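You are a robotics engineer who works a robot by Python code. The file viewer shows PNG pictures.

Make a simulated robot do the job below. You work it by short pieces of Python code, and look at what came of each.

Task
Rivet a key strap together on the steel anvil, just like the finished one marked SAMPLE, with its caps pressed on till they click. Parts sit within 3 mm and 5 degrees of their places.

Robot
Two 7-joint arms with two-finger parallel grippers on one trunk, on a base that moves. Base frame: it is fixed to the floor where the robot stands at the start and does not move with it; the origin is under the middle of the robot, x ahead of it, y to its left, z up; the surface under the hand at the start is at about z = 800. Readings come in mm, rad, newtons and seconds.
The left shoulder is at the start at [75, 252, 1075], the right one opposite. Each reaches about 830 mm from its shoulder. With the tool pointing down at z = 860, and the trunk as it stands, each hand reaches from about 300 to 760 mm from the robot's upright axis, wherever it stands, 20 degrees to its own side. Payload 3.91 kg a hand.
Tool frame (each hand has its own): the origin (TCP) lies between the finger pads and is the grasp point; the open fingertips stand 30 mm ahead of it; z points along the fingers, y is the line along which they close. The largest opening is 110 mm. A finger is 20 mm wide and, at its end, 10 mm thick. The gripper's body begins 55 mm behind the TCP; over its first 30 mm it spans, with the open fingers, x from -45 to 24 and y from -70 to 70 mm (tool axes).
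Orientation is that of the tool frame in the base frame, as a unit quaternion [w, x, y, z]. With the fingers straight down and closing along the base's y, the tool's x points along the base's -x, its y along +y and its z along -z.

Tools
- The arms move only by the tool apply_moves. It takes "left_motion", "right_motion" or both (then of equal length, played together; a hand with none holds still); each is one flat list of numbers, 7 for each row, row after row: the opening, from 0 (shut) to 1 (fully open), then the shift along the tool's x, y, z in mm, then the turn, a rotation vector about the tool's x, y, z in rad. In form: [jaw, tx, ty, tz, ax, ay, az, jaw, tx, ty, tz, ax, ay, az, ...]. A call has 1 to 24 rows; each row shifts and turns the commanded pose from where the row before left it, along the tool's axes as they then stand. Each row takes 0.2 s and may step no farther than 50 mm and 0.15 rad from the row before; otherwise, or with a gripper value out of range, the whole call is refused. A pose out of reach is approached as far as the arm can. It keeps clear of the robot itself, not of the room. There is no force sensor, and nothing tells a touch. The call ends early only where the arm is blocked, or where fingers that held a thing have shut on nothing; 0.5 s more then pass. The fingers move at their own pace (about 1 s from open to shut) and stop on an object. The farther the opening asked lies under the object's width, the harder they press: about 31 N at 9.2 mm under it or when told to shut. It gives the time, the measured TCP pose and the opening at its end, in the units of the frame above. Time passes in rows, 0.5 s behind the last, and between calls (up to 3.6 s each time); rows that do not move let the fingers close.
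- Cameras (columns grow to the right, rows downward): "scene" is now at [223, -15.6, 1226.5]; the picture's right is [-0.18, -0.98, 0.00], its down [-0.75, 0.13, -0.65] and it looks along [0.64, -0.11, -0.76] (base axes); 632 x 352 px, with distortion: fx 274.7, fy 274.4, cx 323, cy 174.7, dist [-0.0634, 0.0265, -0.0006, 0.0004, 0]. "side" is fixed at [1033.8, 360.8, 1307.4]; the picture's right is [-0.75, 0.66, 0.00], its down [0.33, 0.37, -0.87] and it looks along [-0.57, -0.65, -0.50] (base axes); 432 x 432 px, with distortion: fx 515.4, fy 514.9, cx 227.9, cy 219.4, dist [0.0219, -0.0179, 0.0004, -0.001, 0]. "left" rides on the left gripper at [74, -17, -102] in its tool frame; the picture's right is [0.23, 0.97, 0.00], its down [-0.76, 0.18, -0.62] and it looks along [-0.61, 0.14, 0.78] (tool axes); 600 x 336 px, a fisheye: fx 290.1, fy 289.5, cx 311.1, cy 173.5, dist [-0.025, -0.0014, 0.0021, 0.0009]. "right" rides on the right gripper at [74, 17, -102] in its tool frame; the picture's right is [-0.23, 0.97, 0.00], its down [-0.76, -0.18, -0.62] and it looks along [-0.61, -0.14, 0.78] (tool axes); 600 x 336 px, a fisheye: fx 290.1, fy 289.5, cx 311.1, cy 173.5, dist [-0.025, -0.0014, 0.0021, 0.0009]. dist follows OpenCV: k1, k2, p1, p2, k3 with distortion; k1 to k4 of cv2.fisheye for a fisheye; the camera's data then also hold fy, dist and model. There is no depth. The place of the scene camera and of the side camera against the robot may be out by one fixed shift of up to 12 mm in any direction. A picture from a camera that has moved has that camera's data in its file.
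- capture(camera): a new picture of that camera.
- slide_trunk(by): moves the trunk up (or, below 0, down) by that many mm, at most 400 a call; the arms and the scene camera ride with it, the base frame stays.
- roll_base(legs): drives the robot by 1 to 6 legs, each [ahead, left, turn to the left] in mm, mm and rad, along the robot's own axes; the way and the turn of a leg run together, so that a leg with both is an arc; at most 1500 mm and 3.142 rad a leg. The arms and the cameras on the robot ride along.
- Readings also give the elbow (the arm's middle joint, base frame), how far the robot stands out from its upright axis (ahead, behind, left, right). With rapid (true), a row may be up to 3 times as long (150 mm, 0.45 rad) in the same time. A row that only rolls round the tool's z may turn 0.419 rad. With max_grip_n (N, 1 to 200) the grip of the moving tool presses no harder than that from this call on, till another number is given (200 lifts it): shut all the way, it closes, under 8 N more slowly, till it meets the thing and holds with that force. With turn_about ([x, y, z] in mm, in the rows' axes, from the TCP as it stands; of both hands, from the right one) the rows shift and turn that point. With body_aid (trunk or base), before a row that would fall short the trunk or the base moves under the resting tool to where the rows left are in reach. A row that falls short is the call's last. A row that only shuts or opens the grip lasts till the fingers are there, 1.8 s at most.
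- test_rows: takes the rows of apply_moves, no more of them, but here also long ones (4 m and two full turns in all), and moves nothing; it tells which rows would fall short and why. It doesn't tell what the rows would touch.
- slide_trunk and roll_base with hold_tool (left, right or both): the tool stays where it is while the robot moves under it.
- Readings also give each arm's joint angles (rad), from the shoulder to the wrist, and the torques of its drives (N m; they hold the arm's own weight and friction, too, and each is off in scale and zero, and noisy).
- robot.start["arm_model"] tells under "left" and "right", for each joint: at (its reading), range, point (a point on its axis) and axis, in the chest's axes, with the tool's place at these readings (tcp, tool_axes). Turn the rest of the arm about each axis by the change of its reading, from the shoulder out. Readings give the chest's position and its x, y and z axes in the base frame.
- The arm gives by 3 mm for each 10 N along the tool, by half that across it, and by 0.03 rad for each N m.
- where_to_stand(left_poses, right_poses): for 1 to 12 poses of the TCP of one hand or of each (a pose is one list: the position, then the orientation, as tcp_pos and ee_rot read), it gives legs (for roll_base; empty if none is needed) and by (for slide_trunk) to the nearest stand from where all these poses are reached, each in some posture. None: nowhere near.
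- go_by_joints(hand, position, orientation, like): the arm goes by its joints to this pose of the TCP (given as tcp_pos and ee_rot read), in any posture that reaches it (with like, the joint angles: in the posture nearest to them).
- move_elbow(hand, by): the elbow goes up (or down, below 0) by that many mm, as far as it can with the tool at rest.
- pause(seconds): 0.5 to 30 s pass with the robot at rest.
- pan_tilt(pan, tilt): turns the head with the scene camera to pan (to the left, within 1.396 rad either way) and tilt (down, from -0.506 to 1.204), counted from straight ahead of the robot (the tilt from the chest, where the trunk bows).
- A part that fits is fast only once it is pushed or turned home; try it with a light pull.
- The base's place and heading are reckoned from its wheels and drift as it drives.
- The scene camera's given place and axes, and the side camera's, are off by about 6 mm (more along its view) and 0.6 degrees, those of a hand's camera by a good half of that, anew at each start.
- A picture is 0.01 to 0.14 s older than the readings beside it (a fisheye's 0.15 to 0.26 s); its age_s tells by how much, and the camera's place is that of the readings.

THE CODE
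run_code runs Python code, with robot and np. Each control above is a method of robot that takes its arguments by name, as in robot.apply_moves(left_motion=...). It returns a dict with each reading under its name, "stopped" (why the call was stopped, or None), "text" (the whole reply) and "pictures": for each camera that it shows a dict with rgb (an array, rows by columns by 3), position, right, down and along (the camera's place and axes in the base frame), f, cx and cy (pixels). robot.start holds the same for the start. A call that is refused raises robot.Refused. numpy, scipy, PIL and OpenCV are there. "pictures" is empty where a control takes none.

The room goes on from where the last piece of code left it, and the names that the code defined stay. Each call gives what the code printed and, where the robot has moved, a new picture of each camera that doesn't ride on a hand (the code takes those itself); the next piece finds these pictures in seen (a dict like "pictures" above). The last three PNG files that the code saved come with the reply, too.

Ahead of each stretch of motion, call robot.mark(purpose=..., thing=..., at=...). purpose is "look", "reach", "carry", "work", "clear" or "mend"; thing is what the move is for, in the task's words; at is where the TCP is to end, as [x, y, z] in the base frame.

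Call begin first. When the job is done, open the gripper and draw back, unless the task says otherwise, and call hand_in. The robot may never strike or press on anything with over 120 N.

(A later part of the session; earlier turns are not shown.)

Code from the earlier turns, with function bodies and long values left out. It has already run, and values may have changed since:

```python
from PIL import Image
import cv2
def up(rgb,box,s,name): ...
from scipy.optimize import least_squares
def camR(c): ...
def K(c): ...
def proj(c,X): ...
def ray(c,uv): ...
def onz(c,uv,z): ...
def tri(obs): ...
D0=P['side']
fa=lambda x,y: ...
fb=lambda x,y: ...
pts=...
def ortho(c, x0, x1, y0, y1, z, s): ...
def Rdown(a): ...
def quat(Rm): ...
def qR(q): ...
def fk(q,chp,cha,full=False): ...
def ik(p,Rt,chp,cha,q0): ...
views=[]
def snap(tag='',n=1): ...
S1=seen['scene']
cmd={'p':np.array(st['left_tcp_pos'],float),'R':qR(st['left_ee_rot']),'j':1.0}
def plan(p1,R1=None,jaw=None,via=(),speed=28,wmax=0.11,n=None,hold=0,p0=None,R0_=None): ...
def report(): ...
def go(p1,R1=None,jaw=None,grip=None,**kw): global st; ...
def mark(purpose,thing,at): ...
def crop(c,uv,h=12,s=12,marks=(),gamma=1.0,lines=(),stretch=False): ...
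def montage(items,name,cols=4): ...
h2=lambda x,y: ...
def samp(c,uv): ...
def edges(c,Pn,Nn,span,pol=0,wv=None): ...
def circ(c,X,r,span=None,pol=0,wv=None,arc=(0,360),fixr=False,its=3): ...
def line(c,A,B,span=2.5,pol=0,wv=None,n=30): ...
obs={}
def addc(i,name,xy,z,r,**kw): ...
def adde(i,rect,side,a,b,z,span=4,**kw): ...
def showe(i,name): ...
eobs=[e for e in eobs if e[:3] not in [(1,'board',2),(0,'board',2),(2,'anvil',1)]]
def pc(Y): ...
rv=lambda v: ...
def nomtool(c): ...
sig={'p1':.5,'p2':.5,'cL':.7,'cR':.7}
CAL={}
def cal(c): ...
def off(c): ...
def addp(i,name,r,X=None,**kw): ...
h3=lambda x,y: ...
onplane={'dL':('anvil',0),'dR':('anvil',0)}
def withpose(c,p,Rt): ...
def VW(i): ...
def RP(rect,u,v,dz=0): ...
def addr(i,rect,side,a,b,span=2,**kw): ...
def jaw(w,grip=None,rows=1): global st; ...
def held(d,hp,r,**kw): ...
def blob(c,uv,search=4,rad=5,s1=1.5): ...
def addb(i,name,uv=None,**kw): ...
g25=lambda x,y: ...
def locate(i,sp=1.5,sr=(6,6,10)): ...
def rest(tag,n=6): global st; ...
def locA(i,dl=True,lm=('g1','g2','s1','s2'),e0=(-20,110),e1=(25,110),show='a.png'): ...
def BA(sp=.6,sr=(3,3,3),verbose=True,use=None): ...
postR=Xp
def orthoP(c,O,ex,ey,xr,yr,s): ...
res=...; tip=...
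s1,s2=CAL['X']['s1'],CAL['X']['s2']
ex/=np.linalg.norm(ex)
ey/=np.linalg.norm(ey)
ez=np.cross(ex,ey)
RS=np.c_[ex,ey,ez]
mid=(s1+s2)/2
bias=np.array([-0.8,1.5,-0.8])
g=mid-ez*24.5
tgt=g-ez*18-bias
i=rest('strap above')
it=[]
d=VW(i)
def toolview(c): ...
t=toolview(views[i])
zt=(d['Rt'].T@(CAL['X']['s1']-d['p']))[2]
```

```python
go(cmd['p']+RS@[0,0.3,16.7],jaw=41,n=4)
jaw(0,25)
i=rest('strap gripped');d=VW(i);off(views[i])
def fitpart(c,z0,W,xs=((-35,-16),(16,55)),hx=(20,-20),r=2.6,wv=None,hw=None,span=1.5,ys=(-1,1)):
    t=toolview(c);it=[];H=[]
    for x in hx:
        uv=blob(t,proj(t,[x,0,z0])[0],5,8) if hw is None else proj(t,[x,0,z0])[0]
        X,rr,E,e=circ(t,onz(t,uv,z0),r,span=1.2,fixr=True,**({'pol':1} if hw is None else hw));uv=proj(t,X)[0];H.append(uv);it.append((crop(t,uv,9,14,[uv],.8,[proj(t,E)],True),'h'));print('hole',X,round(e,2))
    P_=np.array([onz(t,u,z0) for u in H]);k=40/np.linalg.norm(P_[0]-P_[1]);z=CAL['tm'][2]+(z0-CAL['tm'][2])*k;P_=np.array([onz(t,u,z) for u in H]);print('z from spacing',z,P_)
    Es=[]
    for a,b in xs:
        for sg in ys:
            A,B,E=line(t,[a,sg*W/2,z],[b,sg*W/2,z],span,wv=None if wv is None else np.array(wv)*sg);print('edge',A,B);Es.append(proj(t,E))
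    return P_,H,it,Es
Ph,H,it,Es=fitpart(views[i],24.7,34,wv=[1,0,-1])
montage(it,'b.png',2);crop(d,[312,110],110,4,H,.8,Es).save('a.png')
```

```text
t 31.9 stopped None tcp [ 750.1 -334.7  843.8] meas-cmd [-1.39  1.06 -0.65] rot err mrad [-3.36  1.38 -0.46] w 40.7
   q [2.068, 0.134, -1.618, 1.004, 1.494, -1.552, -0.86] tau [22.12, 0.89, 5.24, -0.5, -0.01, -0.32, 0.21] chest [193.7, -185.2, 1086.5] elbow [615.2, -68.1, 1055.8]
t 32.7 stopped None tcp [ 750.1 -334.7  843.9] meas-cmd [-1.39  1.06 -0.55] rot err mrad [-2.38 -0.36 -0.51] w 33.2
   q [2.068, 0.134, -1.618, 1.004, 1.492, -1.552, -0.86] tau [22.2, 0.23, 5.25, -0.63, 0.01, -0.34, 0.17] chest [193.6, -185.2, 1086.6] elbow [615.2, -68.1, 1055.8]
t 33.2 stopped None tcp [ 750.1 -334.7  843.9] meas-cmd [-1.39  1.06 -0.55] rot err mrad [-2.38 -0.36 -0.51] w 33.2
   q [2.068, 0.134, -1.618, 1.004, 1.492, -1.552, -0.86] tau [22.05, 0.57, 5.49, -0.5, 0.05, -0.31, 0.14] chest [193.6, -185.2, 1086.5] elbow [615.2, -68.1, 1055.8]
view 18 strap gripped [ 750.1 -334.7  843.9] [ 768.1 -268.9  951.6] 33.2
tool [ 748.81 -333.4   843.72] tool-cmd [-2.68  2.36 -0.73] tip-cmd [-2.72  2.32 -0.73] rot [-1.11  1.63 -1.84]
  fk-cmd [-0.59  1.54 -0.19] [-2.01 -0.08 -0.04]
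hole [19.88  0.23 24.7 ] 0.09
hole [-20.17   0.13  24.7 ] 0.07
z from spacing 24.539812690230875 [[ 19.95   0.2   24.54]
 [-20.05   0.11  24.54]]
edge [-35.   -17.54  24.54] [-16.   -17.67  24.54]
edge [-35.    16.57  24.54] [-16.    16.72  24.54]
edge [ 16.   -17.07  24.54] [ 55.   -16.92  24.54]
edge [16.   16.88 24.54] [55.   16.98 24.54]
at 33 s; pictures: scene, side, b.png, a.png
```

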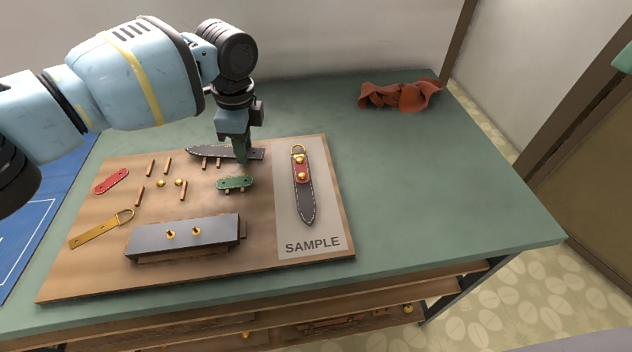

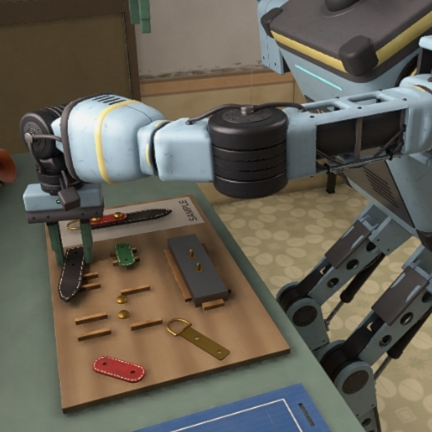

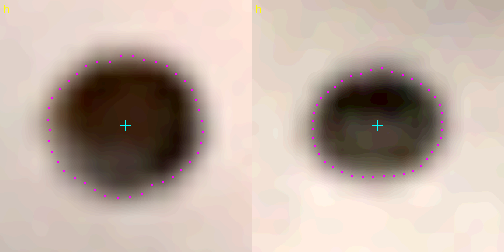

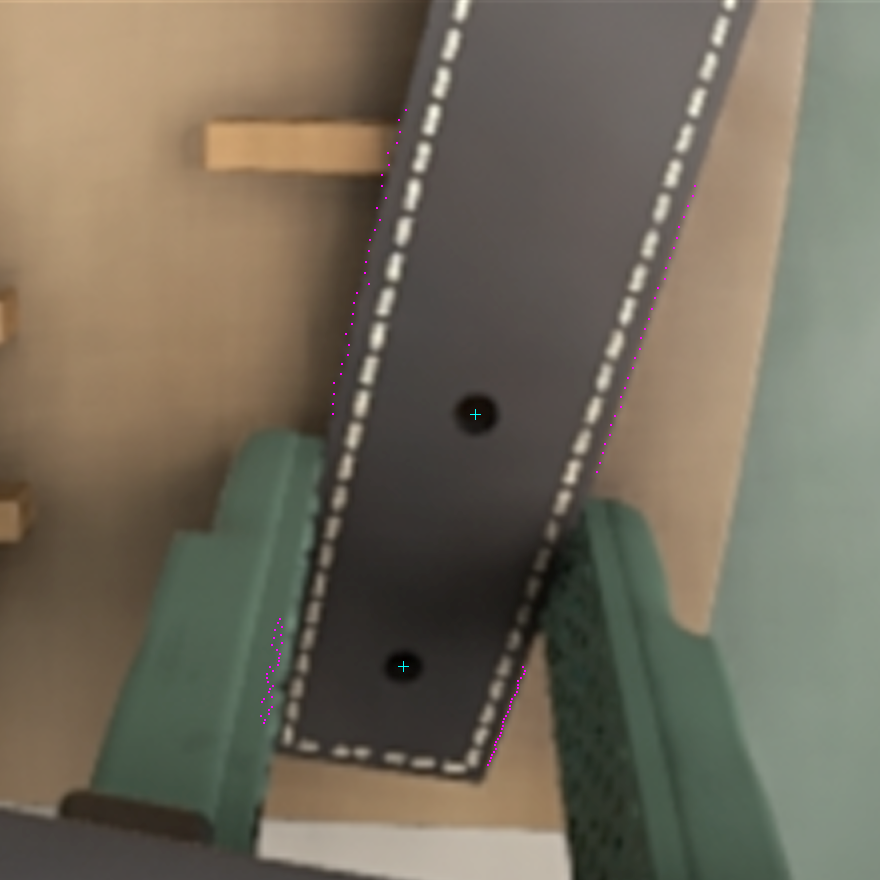

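```python
PL,PR=CAL['X']['PL'].copy(),CAL['X']['PR'].copy();za=CAL['rc']['anvil'][1];zb=CAL['rc']['board'][1]
aa=np.arctan2(*(PL-PR)[[1,0]]);RB=rv(np.array([2.5,1.5,-2.])/1000)@Rdown(aa);PM=(PL+PR)/2;PM[2]=za
biasA=np.array([-2.2,2.6,-0.5])
tgt=PM+[0,0,14+3.5+29]-biasA
mark('carry','black strap',tgt-[0,0,16])
go(tgt,RB,via=[cmd['p']+[0,0,60],tgt+[0,0,28]],speed=25)
i=rest('strap hover');d=locA(i,dl=False,lm=(),e0=(85,125),e1=(95,125),show='c.png')
Ph,H,it,Es=fitpart(views[i],24.55,34,xs=((16,55),))
showe(i,'a.png');montage(it,'b.png',2)
```

```text
t 36.9 stopped None tcp [ 619.4 -182.5  875. ] meas-cmd [-0.55  1.99 -0.91] rot err mrad [-0.85 -0.37 -4.16] w 33.2
   q [2.077, 0.716, -1.552, 2.026, 1.539, -1.58, -0.264] tau [16.41, 0.64, 6.63, -0.21, 0.09, -0.24, 0.22] chest [193.0, -184.9, 1085.5] elbow [624.7, 124.5, 1062.0]
t 37.4 stopped None tcp [ 619.4 -182.6  875.1] meas-cmd [-0.55  1.89 -0.81] rot err mrad [-0.85 -0.37 -4.16] w 33.2
   q [2.077, 0.716, -1.552, 2.026, 1.539, -1.58, -0.264] tau [16.87, 0.31, 6.6, -0.2, 0.08, -0.31, 0.18] chest [193.0, -184.9, 1085.5] elbow [624.7, 124.5, 1062.0]
view 19 strap hover [ 619.4 -182.6  875.1] [ 631.4 -107.4  977.6] 33.2
loc 19 [-2.07 -0.03  0.31  1.14 -0.73 -1.53] {'prior': 1.4, 'r1': 0.6, 'r2': 0.4, 'r3': 0.3}
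  p [ 617.34 -182.15  875.72] p-cmd [-2.62  2.35 -0.19] rot [ 1.47 -0.1  -5.74]
edge 19 anvil 0 [-0.36  0.14  0.  ] [-0.52  0.2   0.  ] 26
edge 19 anvil 1 [-0.37  0.14  0.  ] [-0.31  0.12  0.  ] 30
edge 19 board 0 [-0.6   0.24  0.  ] [-0.6   0.24  0.  ] 22
loc 19 [-1.68 -0.32 -0.17  1.33 -1.02 -1.02] {'prior': 1.2, 'r1': 1.3, 'r2': 0.4, 'r3': 0.4, ('anvil', 0, 0): 1.2, ('anvil', 1, 1): 0.8, ('board', 0, 2): 0.6}
  p [ 617.72 -182.44  875.25] p-cmd [-2.23  2.06 -0.67] rot [ 1.66 -0.4  -5.22]
hole [19.79  0.15 24.55] 0.05
hole [-20.02   0.08  24.55] 0.02
z from spacing 25.182737560972654 [[ 19.51   0.24  25.18]
 [-20.49   0.16  25.18]]
edge [ 16.   -17.03  25.18] [ 55.   -16.88  25.18]
edge [16.   17.03 25.18] [55.   17.05 25.18]
at 37 s; pictures: scene, side, c.png, a.png, b.png
```

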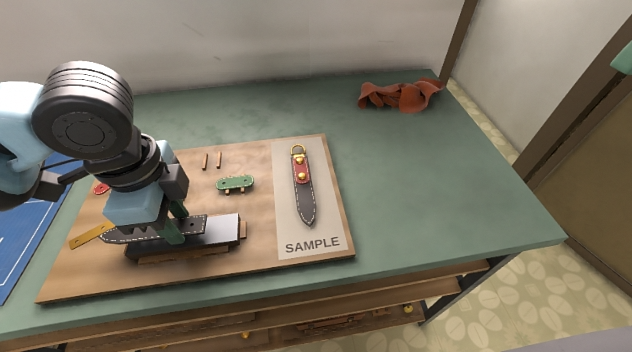

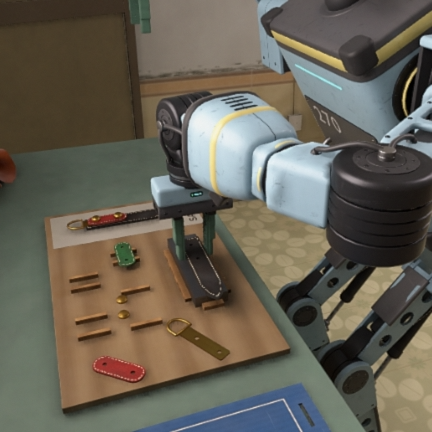

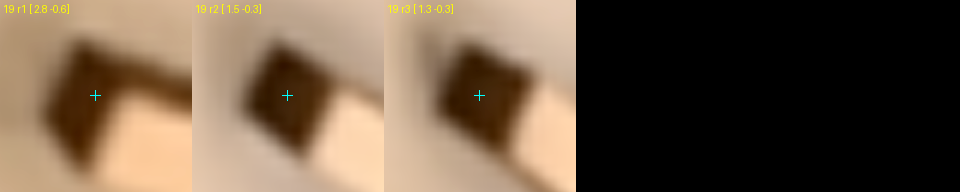

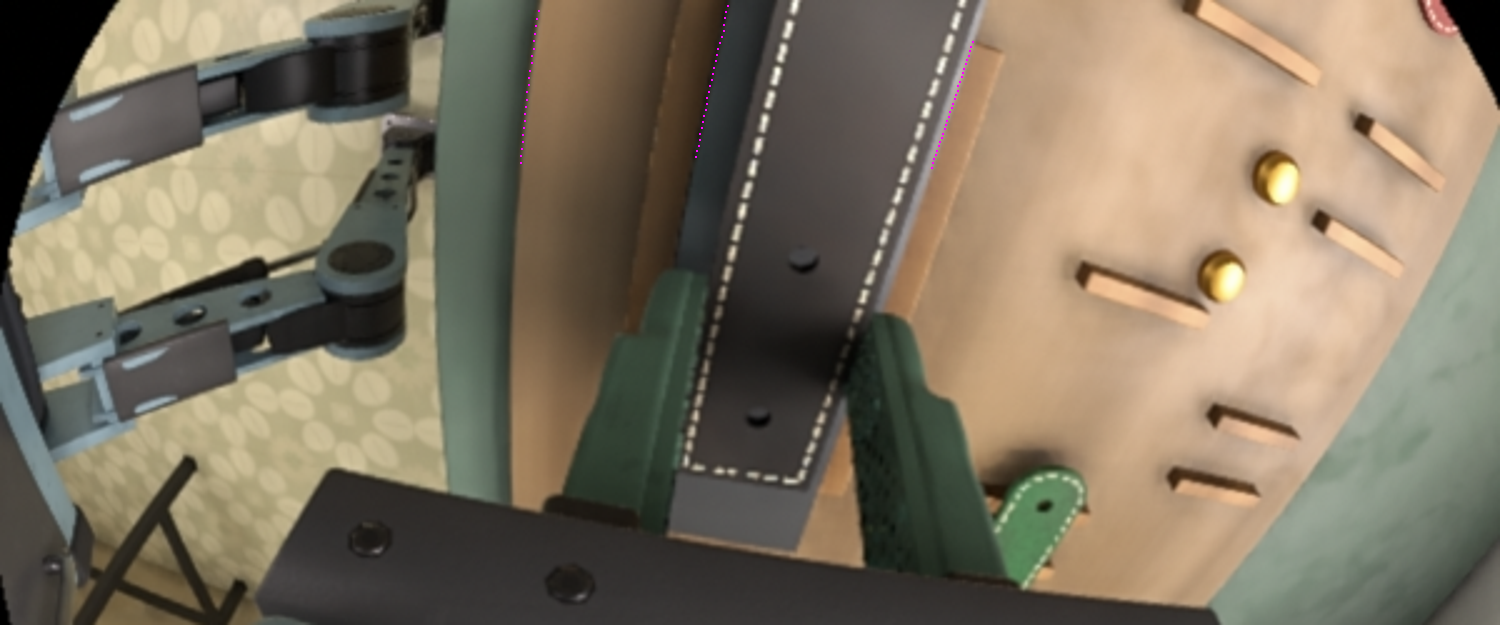

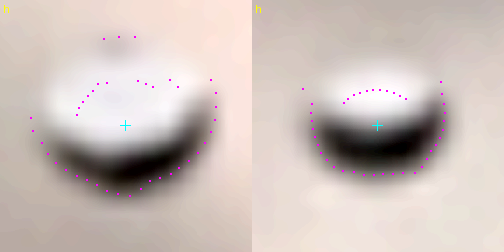

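```python
def shift(ca,cb,uv,hw=(5,5),uvb=None):
    DX,DY=np.meshgrid(np.arange(-hw[0],hw[0]+.1,.5),np.arange(-hw[1],hw[1]+.1,.5));G=np.stack([DX,DY],-1)
    nz=lambda I:(I-I.mean())/I.std();A=nz(samp(ca,G+uv).mean(2));ub=uv if uvb is None else uvb
    s=least_squares(lambda x:(nz(samp(cb,G+ub+x).mean(2))-A).ravel(),[.05,.05],diff_step=1e-2);return s.x,round(float(np.sqrt((s.fun**2).mean())),2)
t=toolview(views[18])
for X in([50,14,24.5],[50,-14,24.5],[15,14,24.5],[15,-14,24.5],[-30,14,24.5]):print(X,shift(views[18],views[19],proj(t,X)[0],(2.5,5)))
obs.pop((i,'r1'))
it=[addb(i,'g1')];addr(i,'anvil',2,620,663,2);addr(i,'board',0,-20,85,2);addr(i,'board',1,-20,130,3);addr(i,'anvil',1,-25,8,1.5);d=locate(i)
HS=np.array([[19.9,.12,24.6],[-20.1,.06,24.6]])
def holes(d,HS,th_=4.5):
    e=[d['p']+d['Rt']@(h+[0,0,th_])-P for h,P in zip(HS,(PL,PR))];B=Rdown(aa);m=(e[0]+e[1])/2;n=np.cross([0,0,1],B[:,0]);yaw=(e[0]-e[1])@n/40
    print('hole-post',e,'yaw mrad',round(1000*yaw,1));return m,yaw
m,yaw=holes(d,HS);showe(i,'a.png')
```

```text
[50, 14, 24.5] (array([-0.  ,  0.01]), 0.03)
[50, -14, 24.5] (array([-0.04, -0.01]), 0.09)
[15, 14, 24.5] (array([-0.03,  0.09]), 0.14)
[15, -14, 24.5] (array([-0.01,  0.05]), 0.05)
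[-30, 14, 24.5] (array([ 0.01, -0.02]), 0.12)
edge 19 anvil 2 [-0.68 -1.73  0.  ] [-0.69 -1.75  0.  ] 30
edge 19 board 0 [ 0.11 -0.04  0.  ] [-0.05  0.02  0.  ] 30
edge 19 board 1 [-0.2   0.08  0.  ] [ 0.74 -0.29  0.  ] 30
edge 19 anvil 1 [-0.42  0.16  0.  ] [-0.37  0.14  0.  ] 30
loc 19 [-1.5  -0.19 -0.13  1.57 -0.43 -0.07] {'prior': 1.0, 'r2': 0.3, 'r3': 0.9, 'g1': 1.8, ('anvil', 0, 0): 1.4, ('anvil', 1, 1): 0.7, ('board', 0, 2): 0.6, ('anvil', 2, 3): 5.2, ('board', 0, 4): 1.5, ('board', 1, 5): 1.3, ('anvil', 1, 6): 2.0}
  p [ 617.91 -182.31  875.28] p-cmd [-2.05  2.18 -0.63] rot [ 1.9   0.2  -4.28]
hole-post [array([ 0.31, -0.42, 17.44]), array([-0.01, -0.41, 17.26])] yaw mrad -7.8
at 37 s; pictures: a.png
```

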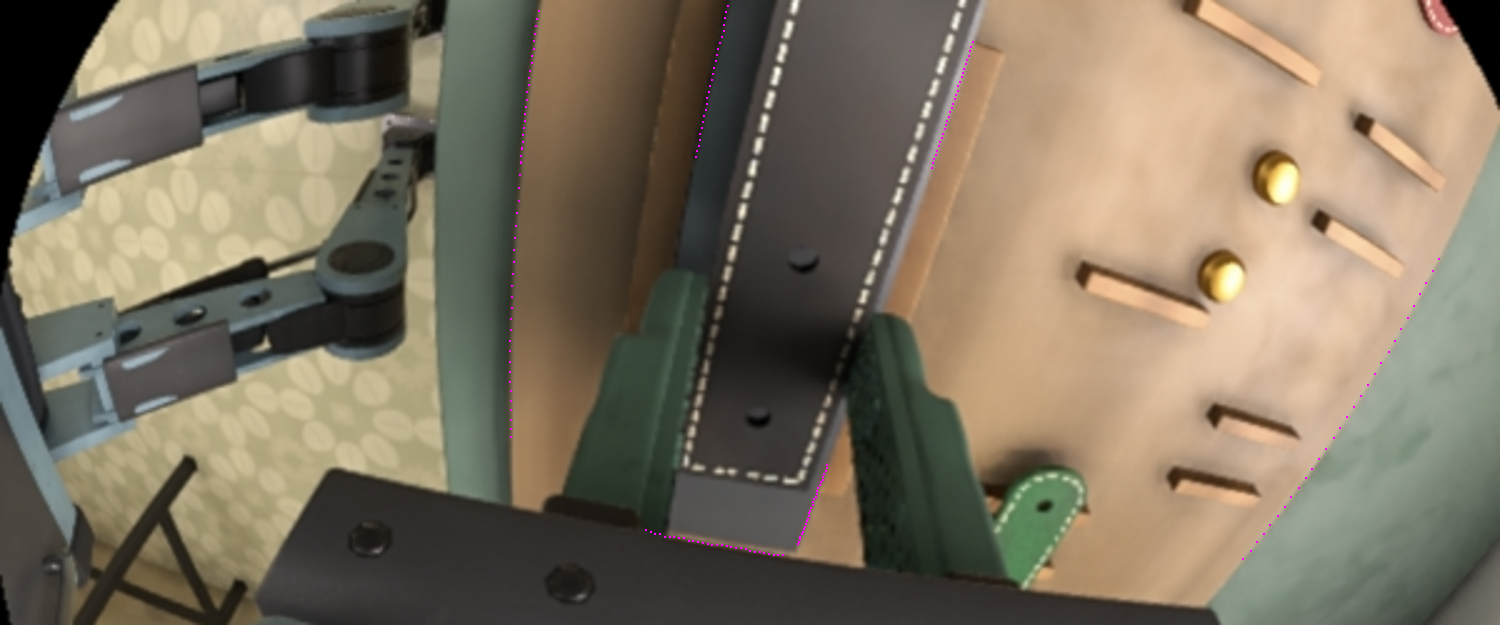

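```python
eobs=[e for e in eobs if e[:3]!=(i,'anvil',2)]
addr(i,'anvil',2,635,663,1.2,wv=[-1,0,1]);d=locate(i);m,yaw=holes(d,HS)
assert np.abs(m[:2]).max()<1
go(cmd['p']+[-m[0],-m[1]*.8,-5.5],rv([0,0,-yaw*.8])@cmd['R'],n=4)
def locB(i):
    it=[addb(i,'g1')]+[addb(i,n,rad=7) for n in('r2','r3')];addr(i,'board',0,-15,110,3);addr(i,'anvil',0,70,120,2.5);locate(i)
    addr(i,'board',1,0,130,2.5);return locate(i)
i=rest('strap tips');d=locB(i);m,yaw=holes(d,HS)
for X in([50,14,24.5],[15,-14,24.5],[-30,14,24.5]):print(X,shift(views[18],views[i],proj(t,X)[0],(2.5,5)))
def holepics(i,HS,name='b.png'):
    t=toolview(views[i]);montage([(crop(t,proj(t,h)[0],12,20,[proj(t,h)[0]],.7),'h') for h in HS],name,2)
holepics(i,HS);showe(i,'a.png')
```

```text
edge 19 anvil 2 [0.43 1.09 0.  ] [0.43 1.1  0.  ] 30
loc 19 [-1.49 -0.53  0.14 -0.74  2.23  1.27] {'prior': 1.1, 'r2': 0.4, 'r3': 1.3, 'g1': 1.0, ('anvil', 0, 0): 1.4, ('anvil', 1, 1): 0.7, ('board', 0, 2): 1.1, ('board', 0, 3): 1.4, ('board', 1, 4): 0.8, ('anvil', 1, 5): 1.0, ('anvil', 2, 6): 1.2}
  p [ 617.92 -182.65  875.55] p-cmd [-2.03  1.85 -0.36] rot [-0.41  2.85 -2.94]
hole-post [array([ 0.23, -0.82, 17.65]), array([-0.05, -0.82, 17.59])] yaw mrad -6.4
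t 38.4 stopped None tcp [ 617.8 -182.2  870.5] meas-cmd [-2.06  1.64  0.09] rot err mrad [ 0.81  0.75 -0.45] w 33.2
   q [2.066, 0.719, -1.555, 2.026, 1.529, -1.573, -0.258] tau [16.6, 1.11, 6.68, 0.02, 0.06, -0.23, 0.13] chest [193.0, -185.0, 1085.5] elbow [626.7, 127.7, 1060.7]
t 38.9 stopped None tcp [ 617.8 -182.1  870.6] meas-cmd [-2.06  1.74  0.19] rot err mrad [ 0.81  0.75 -0.45] w 33.2
   q [2.066, 0.719, -1.555, 2.026, 1.529, -1.573, -0.258] tau [16.99, 1.04, 6.93, -0.33, 0.12, -0.29, 0.2] chest [193.0, -185.0, 1085.5] elbow [626.7, 127.7, 1060.7]
view 20 strap tips [ 617.8 -182.1  870.6] [ 630.9 -106.5  971.9] 33.2
edge 20 board 0 [ 1.09 -0.43  0.  ] [ 1.17 -0.46  0.  ] 30
edge 20 anvil 0 [ 1.22 -0.48  0.  ] [ 1.15 -0.45  0.  ] 30
loc 20 [-1.32  0.08  0.26 -0.25 -1.36  0.55] {'prior': 0.9, 'g1': 0.2, 'r2': 0.1, 'r3': 0.3, ('board', 0, 0): 0.9, ('anvil', 0, 1): 1.9}
  p [ 618.13 -181.29  870.02] p-cmd [-1.73  2.55 -0.39] rot [-0.52 -0.31 -0.93]
edge 20 board 1 [ 0.56 -0.22  0.  ] [ 0.89 -0.35  0.  ] 30
loc 20 [-1.25 -0.17  0.32  0.97  0.61  1.29] {'prior': 0.9, 'g1': 0.3, 'r2': 0.4, 'r3': 0.7, ('board', 0, 0): 1.0, ('anvil', 0, 1): 1.9, ('board', 1, 2): 0.7}
  p [ 618.21 -181.54  870.08] p-cmd [-1.65  2.3  -0.33] rot [ 0.69  1.66 -0.19]
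hole-post [array([ 0.4 ,  0.38, 12.21]), array([ 0.42,  0.26, 12.09])] yaw mrad 1.5
[50, 14, 24.5] (array([-0.04, -0.  ]), 0.08)
[15, -14, 24.5] (array([-0.  ,  0.04]), 0.04)
[-30, 14, 24.5] (array([ 0.01, -0.02]), 0.11)
at 39 s; pictures: scene, side, b.png, a.png
```

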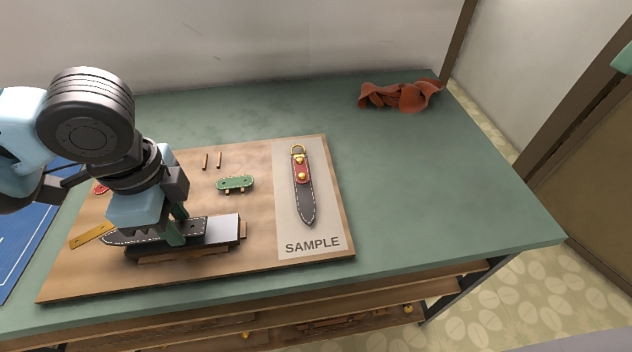

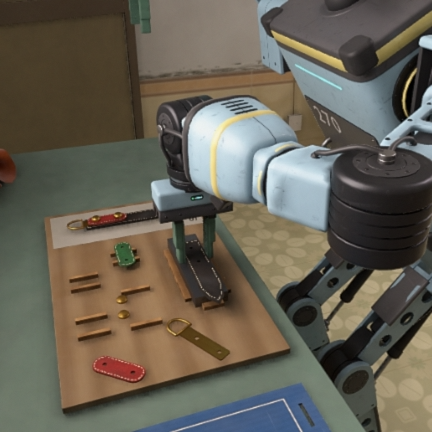

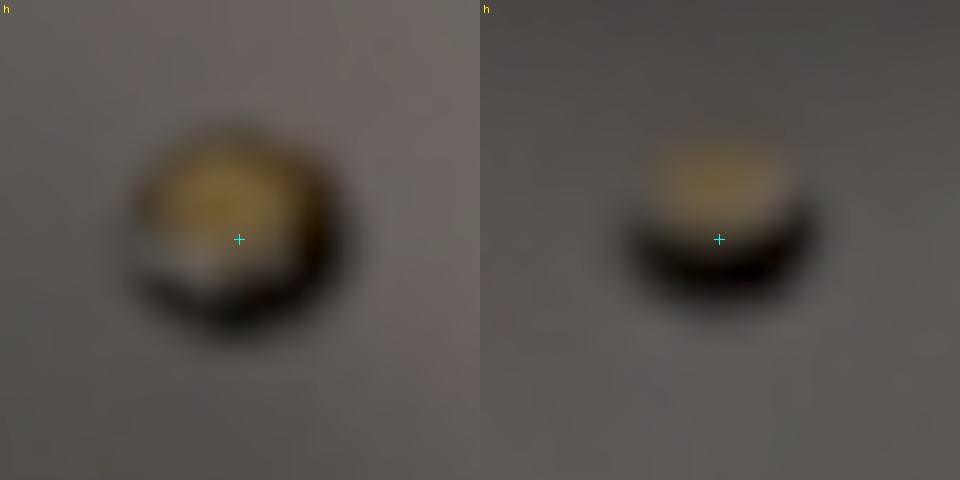

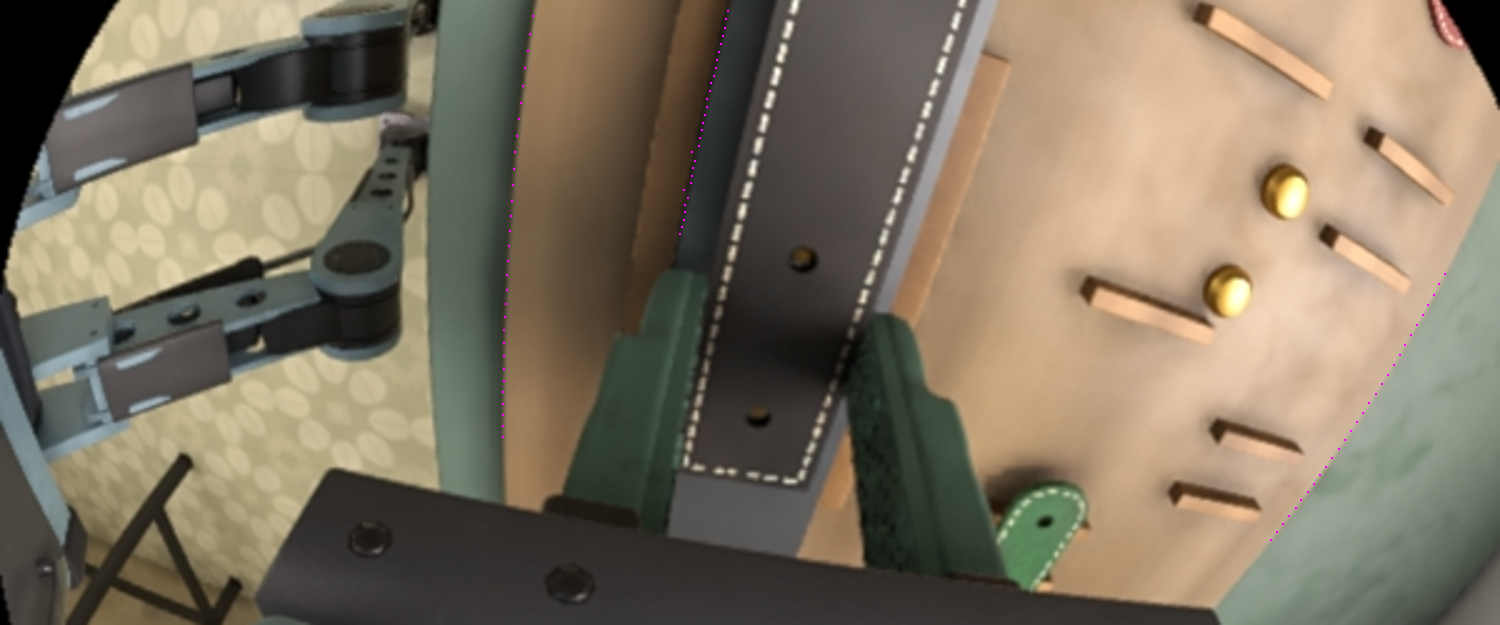

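```python
go(cmd['p']+[-.35,-.2,-10.6],n=5)
i=rest('strap down');d=locB(i);m,yaw=holes(d,HS)
for X in([50,14,24.5],[15,-14,24.5],[-30,14,24.5]):print(X,shift(views[18],views[i],proj(t,X)[0],(2.5,5)))
holepics(i,HS);showe(i,'a.png')
```

```text
t 40.2 stopped None tcp [ 618.  -183.5  859.6] meas-cmd [-1.51  0.54 -0.21] rot err mrad [-0.84 -0.38 -0.45] w 33.2
   q [2.047, 0.716, -1.566, 2.026, 1.504, -1.559, -0.255] tau [15.83, 1.21, 6.17, 0.08, 0.09, -0.24, 0.21] chest [192.8, -184.9, 1085.5] elbow [625.7, 124.8, 1055.7]
t 40.7 stopped None tcp [ 618.  -183.5  859.6] meas-cmd [-1.51  0.54 -0.21] rot err mrad [-0.84 -0.38 -0.45] w 33.2
   q [2.047, 0.717, -1.566, 2.026, 1.504, -1.559, -0.255] tau [16.1, 1.32, 6.46, -0.12, 0.14, -0.35, 0.18] chest [192.9, -185.0, 1085.5] elbow [625.7, 124.8, 1055.7]
view 21 strap down [ 618.  -183.5  859.6] [ 629.3 -106.3  961.2] 33.2
edge 21 board 0 [ 0.66 -0.26  0.  ] [ 0.73 -0.29  0.  ] 30
edge 21 anvil 0 [ 0.53 -0.21  0.  ] [ 0.41 -0.16  0.  ] 30
loc 21 [-0.74 -0.55  0.86  0.39 -0.55 -0.61] {'prior': 0.8, 'g1': 0.1, 'r2': 0.2, 'r3': 0.3, ('board', 0, 0): 0.9, ('anvil', 0, 1): 0.9}
  p [ 617.35 -181.95  860.06] p-cmd [-2.16  2.09  0.25] rot [-2.01 -1.06 -1.06]
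edge 21 board 1 [ 0.49 -0.19  0.  ] [ 0.85 -0.33  0.  ] 30
loc 21 [-0.7  -0.77  0.91  1.41  1.15  0.1 ] {'prior': 1.0, 'g1': 0.3, 'r2': 0.2, 'r3': 0.8, ('board', 0, 0): 0.9, ('anvil', 0, 1): 1.0, ('board', 1, 2): 0.8}
  p [ 617.4  -182.17  860.11] p-cmd [-2.12  1.87  0.3 ] rot [-0.99  0.63 -0.35]
hole-post [array([-0.38, -0.3 ,  2.21]), array([-0.37, -0.41,  2.14])] yaw mrad 1.3
[50, 14, 24.5] (array([-0.1 ,  0.08]), 0.11)
[15, -14, 24.5] (array([-0.02,  0.04]), 0.05)
[-30, 14, 24.5] (array([ 0.01, -0.02]), 0.1)
at 41 s; pictures: scene, side, b.png, a.png
```

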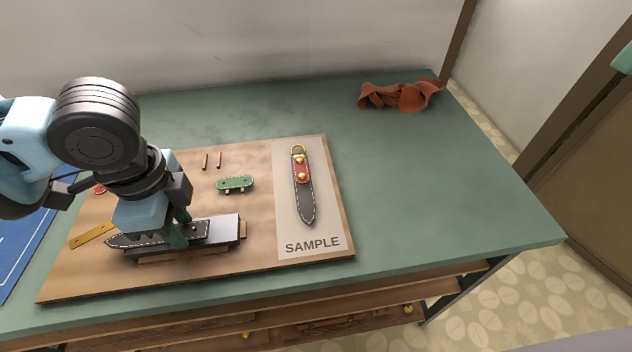

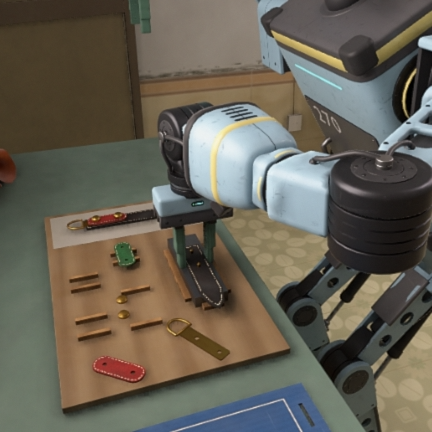

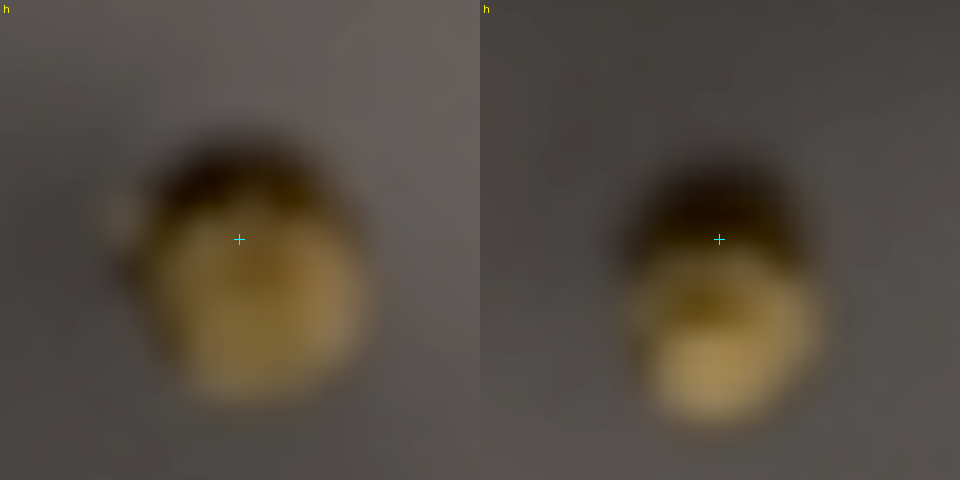

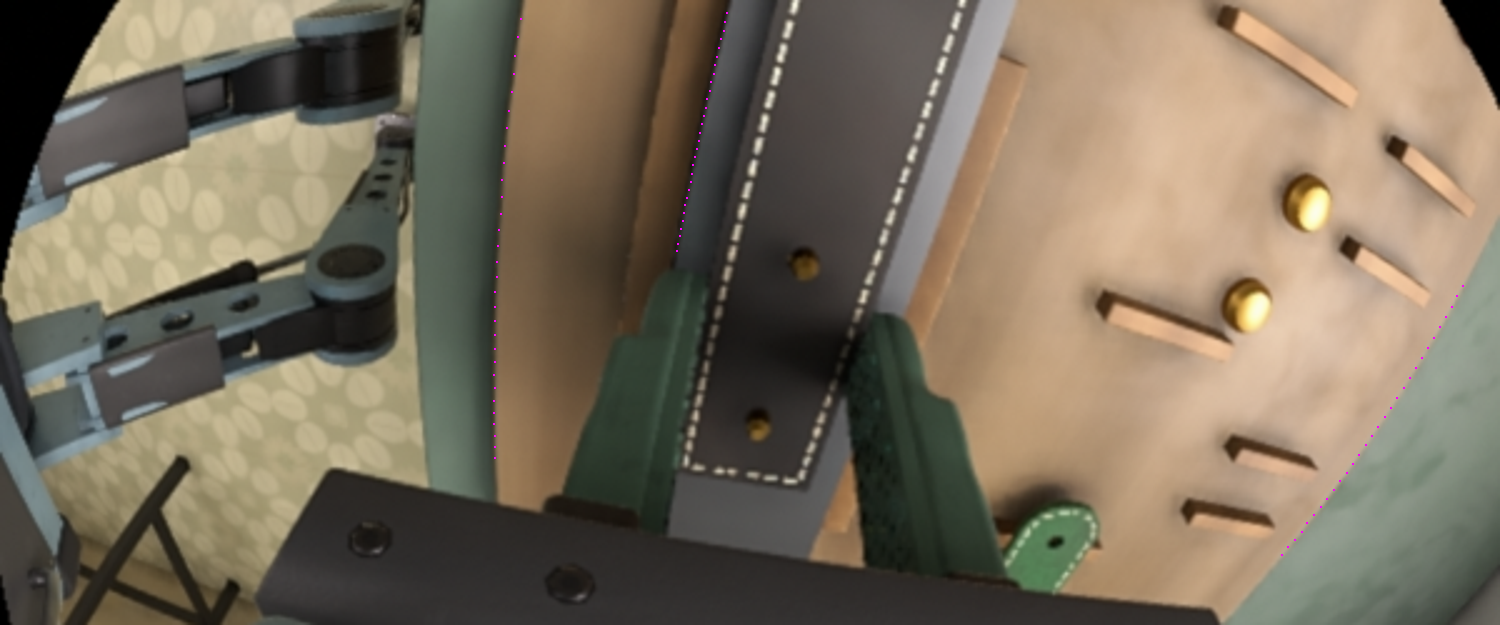

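```python
mark('clear','black strap',cmd['p']+[0,0,30])
jaw(42)
i=rest('strap released');iC=i
it=[addb(i,n,rad=7) for n in('r2','r3')];addr(i,'board',0,-15,110,3);addr(i,'anvil',0,80,120,2.5);addr(i,'anvil',1,80,120,2.5);locate(i);addr(i,'board',1,0,120,2.5);d=locate(i)
for X in([50,14,24.5],[50,-14,24.5],[15,-14,24.5],[15,14,24.5],[-30,14,24.5],[-30,-14,24.5]):
    uv=proj(t,X)[0];print(X,shift(views[21],views[i],uv,(2.5,5)),'per mm',proj(t,np.array(X)+[0,0,1])[0]-uv)
print(shift(views[21],views[i],obs[(21,'r2')],(8,8)))
showe(i,'a.png')
v0=VW(0)
Image.fromarray(np.hstack([ortho(v0,670,860,-150,10,812,4),ortho(VW(1),670,860,-150,10,813.5,4)])).save('b.png')
# align the side and scene cameras with the hand-camera map
def align(c,pairs):
    def mk(x):
        Rc=camR(c)@rv(x[3:]/1000);e=dict(c);e.update(position=c['position']+x[:3],right=Rc[0],down=Rc[1],along=Rc[2]);return e
    s=least_squares(lambda x:np.r_[x[:3]/12,x[3:]/12,(proj(mk(x),[p for p,_ in pairs])-[u for _,u in pairs]).ravel()/.25],np.zeros(6));print(s.x,np.abs(s.fun[6:]).max());return mk(s.x)
q=CAL['rc']['anvil'];b=CAL['rc']['board']
MP={'dimpleL':CAL['X']['dL'],'dimpleR':CAL['X']['dR'],'gh1':CAL['X']['g1'],'gh2':CAL['X']['g2'],'straph1':CAL['X']['s1'],'straph2':CAL['X']['s2'],'anvil_farL':RP('anvil',q[3],q[5]),'anvil_farR':RP('anvil',q[3],q[4]),'anvil_nearR':RP('anvil',q[2],q[4]),'anvil_nearL':RP('anvil',q[2],q[5]),'board_near_left':RP('board',b[2],b[5]),'post1':CAL['X']['p1']-[0,0,1]}
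DA=align(D0,[(v,fb(*pts[k][1])) for k,v in MP.items()])
for k,z in[('ringh1',812.2),('ringh2',812.4),('redh1',813.5),('redh2',813.5)]:print(k,onz(DA,fb(*pts[k][1]),z))
montage([(crop(D0,fb(840,790),36,10,gamma=.8),'ring'),(crop(S1,[102,228],36,10,gamma=.8),'ring')],'c.png',2)
```

```text
t 41.3 stopped None tcp [ 619.5 -180.1  861. ] meas-cmd [-0.01  3.94  1.19] rot err mrad [-2.49 -1.51 -0.45] w 41.9
   q [2.047, 0.721, -1.564, 2.028, 1.504, -1.559, -0.257] tau [15.86, 0.99, 6.23, -0.18, -0.05, -0.22, 0.21] chest [192.8, -184.9, 1085.5] elbow [625.5, 127.8, 1055.6]
t 41.9 stopped None tcp [ 619.5 -180.1  861. ] meas-cmd [-0.01  3.94  1.19] rot err mrad [-2.49 -1.51 -0.45] w 41.9
   q [2.047, 0.721, -1.564, 2.028, 1.504, -1.559, -0.257] tau [15.9, 0.74, 5.81, -0.47, 0.03, -0.25, 0.18] chest [192.7, -184.9, 1085.5] elbow [625.5, 127.8, 1055.6]
view 22 strap released [ 619.5 -180.1  861. ] [ 629.1 -106.2  962.1] 41.9
edge 22 board 0 [ 0.2  -0.08  0.  ] [ 0.21 -0.08  0.  ] 30
edge 22 anvil 0 [ 0.27 -0.1   0.  ] [ 0.21 -0.08  0.  ] 30
edge 22 anvil 1 [ 0.3  -0.12  0.  ] [ 0.32 -0.12  0.  ] 30
loc 22 [-0.23  0.42 -0.16  0.63 -1.85 -0.85] {'prior': 0.5, 'r2': 0.2, 'r3': 0.3, ('board', 0, 0): 0.9, ('anvil', 0, 1): 0.8, ('anvil', 1, 2): 0.8}
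  p [ 617.69 -180.92  859.97] p-cmd [-1.82  3.12  0.15] rot [-2.12 -2.58 -1.13]
edge 22 board 1 [ 0.42 -0.16  0.  ] [ 0.96 -0.37  0.  ] 30
loc 22 [-0.2   0.34 -0.25  2.25 -0.92 -0.94] {'prior': 0.5, 'r2': 0.3, 'r3': 0.8, ('board', 0, 0): 0.9, ('anvil', 0, 1): 0.8, ('anvil', 1, 2): 0.8, ('board', 1, 3): 0.8}
  p [ 617.73 -181.    859.88] p-cmd [-1.79  3.04  0.07] rot [-0.5  -1.64 -1.22]
[50, 14, 24.5] (array([-1.61,  1.18]), 0.29) per mm [-0.37 -0.54]
[50, -14, 24.5] (array([-1.14,  0.92]), 0.12) per mm [ 0.04 -0.43]
[15, -14, 24.5] (array([-0.63, -0.77]), 0.19) per mm [ 0.13 -0.84]
[15, 14, 24.5] (array([-1.3 ,  0.16]), 0.16) per mm [-0.19 -0.9 ]
[-30, 14, 24.5] (array([-1.09, -0.14]), 0.3) per mm [-0.04 -1.09]
[-30, -14, 24.5] (array([-0.37, -1.74]), 0.32) per mm [ 0.17 -1.07]
(array([-0.81,  1.24]), 0.08)
[-12.44   3.99 -15.9   -0.6   -4.39  -7.91] 2.9677586800351037
ringh1 [703.97 -18.66 812.2 ]
ringh2 [710.61 -57.49 812.4 ]
redh1 [808.   -60.45 813.5 ]
redh2 [827.33 -95.61 813.5 ]
at 42 s; pictures: scene, side, a.png, b.png, c.png
```

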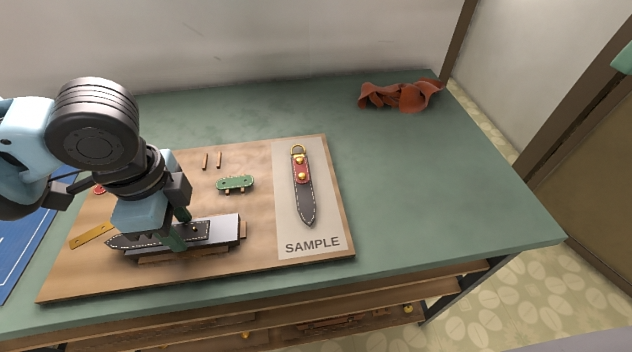

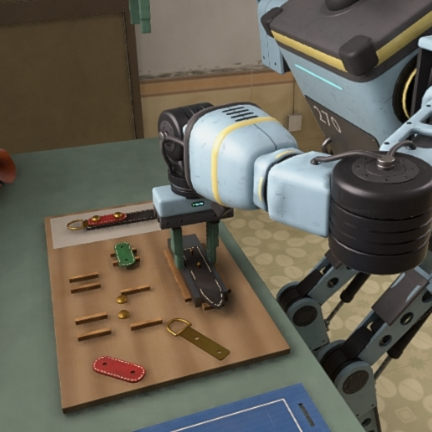

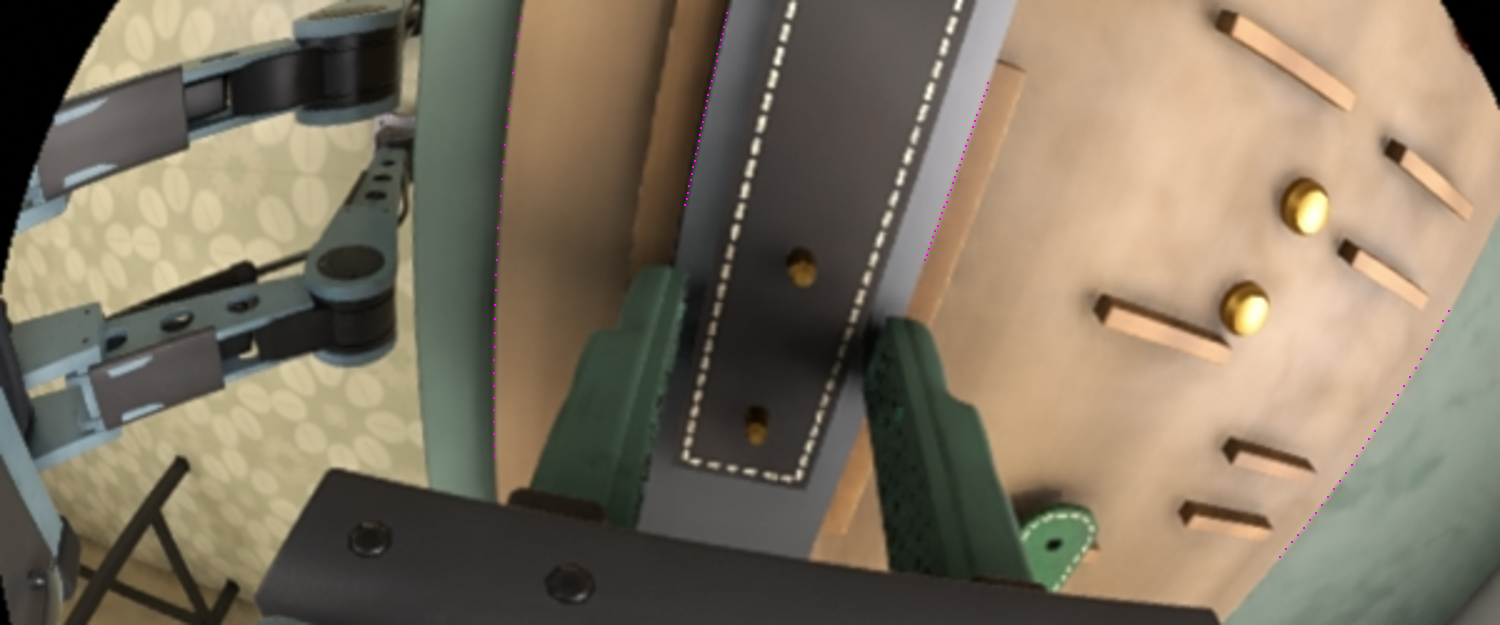

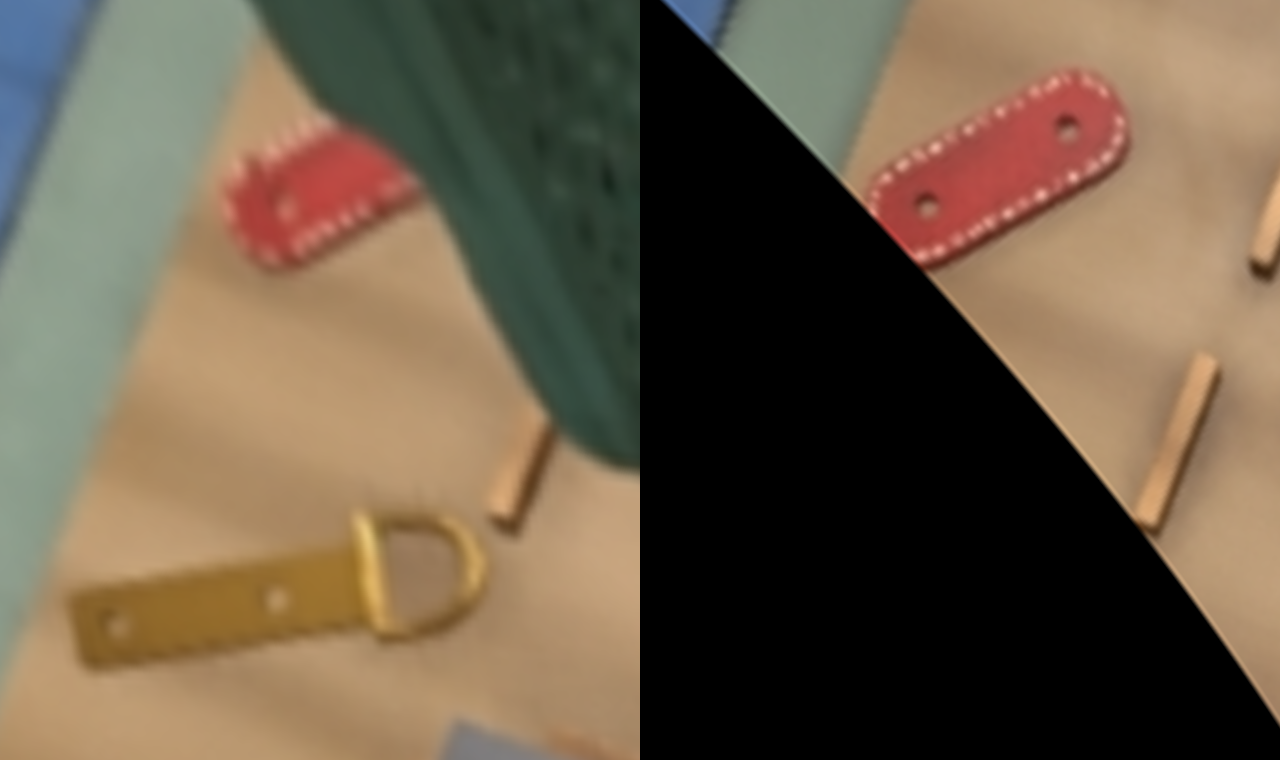

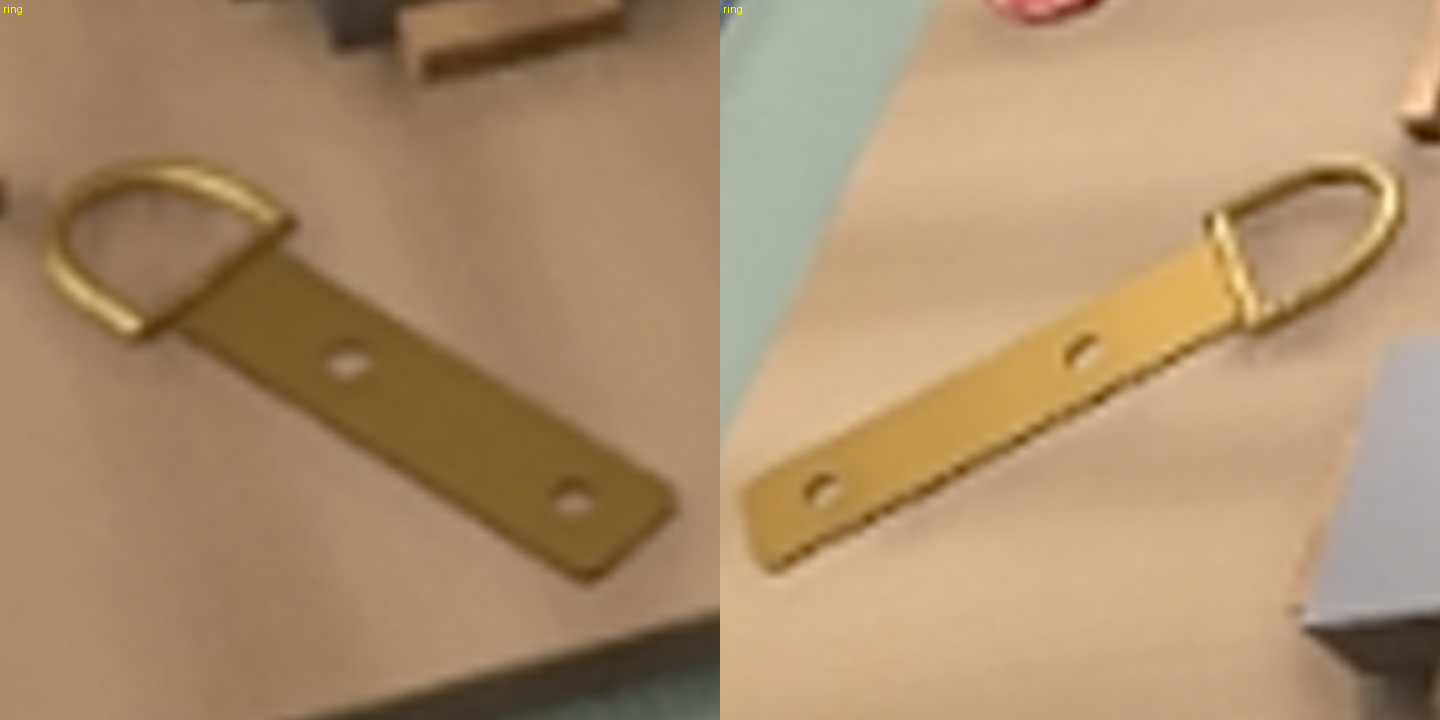

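```python
lev=rv(np.array([2.3,1.3,0])/1000)
RR=lev@Rdown(1.732);g=np.array([707.2,-38.7,840.5]);tgt=g+[0,0,11]-np.array([-1.8,2.4,-.5])
mark('reach','ring plate',g)
go(tgt,RR,32,via=[cmd['p']+[0,0,45],tgt+[0,0,50]],speed=30) if False else None
rows,p_,R_,j_=plan(tgt,RR,32,via=[cmd['p']+[0,0,45],tgt+[0,0,50]],speed=30)
A=np.array(rows).reshape(-1,7);print(A)
```

```text
[[  0.37   0.01  -0.01  -4.56  -0.    -0.    -0.01]
 [  0.36   0.29   0.03 -12.61  -0.    -0.    -0.03]
 [  0.36   7.94   1.79 -16.37  -0.    -0.    -0.04]
 [  0.35  21.66   5.99  -7.4   -0.    -0.    -0.05]
 [  0.34  25.58   8.63  -2.36  -0.    -0.    -0.06]
 [  0.33  26.59  10.86  -0.14  -0.    -0.    -0.07]
 [  0.32  25.77  12.58   1.55  -0.    -0.    -0.07]
 [  0.31  23.21  13.3    4.24  -0.    -0.    -0.06]
 [  0.3   17.45  11.52  10.7   -0.    -0.    -0.05]
 [  0.29   4.44   3.34  17.8   -0.    -0.    -0.04]
 [  0.29   0.06   0.08  12.61  -0.    -0.    -0.03]
 [  0.29  -0.01   0.     4.56  -0.    -0.    -0.01]]
at 42 s; pictures: none, as the robot has not moved
```

```python
go(tgt,RR,32,via=[cmd['p']+[0,0,45],tgt+[0,0,50]],speed=30)
i=rest('plate above');d=VW(i);off(views[i]);showe(i,'a.png')
t=toolview(views[i]);crop(t,[312,125],75,7,gamma=.9).save('b.png')
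```

```text
t 44.7 stopped None tcp [707.7 -39.4 851.9] meas-cmd [-1.3  1.7 -0.1] rot err mrad [-2.53  1.52  1.68] w 32.5
   q [2.012, 1.087, -1.543, 1.923, 1.504, -1.527, -0.192] tau [14.58, 1.4, 6.75, -0.49, 0.05, -0.23, 0.12] chest [193.5, -184.1, 1086.8] elbow [574.4, 237.5, 1058.8]
t 45.2 stopped None tcp [708.2 -39.4 851.7] meas-cmd [-0.8  1.7 -0.3] rot err mrad [0.06 4.56 0.15] w 32.5
   q [2.012, 1.087, -1.543, 1.922, 1.504, -1.527, -0.194] tau [15.05, 1.08, 7.09, 0.06, 0.12, -0.28, 0.22] chest [193.5, -184.1, 1086.7] elbow [573.6, 238.6, 1054.2]
view 23 plate above [708.2 -39.4 851.7] [678.4  32.9 953.5] 32.5
tool [706.63 -37.21 851.24] tool-cmd [-2.37  3.89 -0.76] tip-cmd [-2.49  3.86 -0.76] rot [-0.78  3.99  1.58]
  fk-cmd [-0.98  1.21 -1.92] [-1.41  2.6   0.98]
at 45 s; pictures: scene, side, a.png, b.png
```

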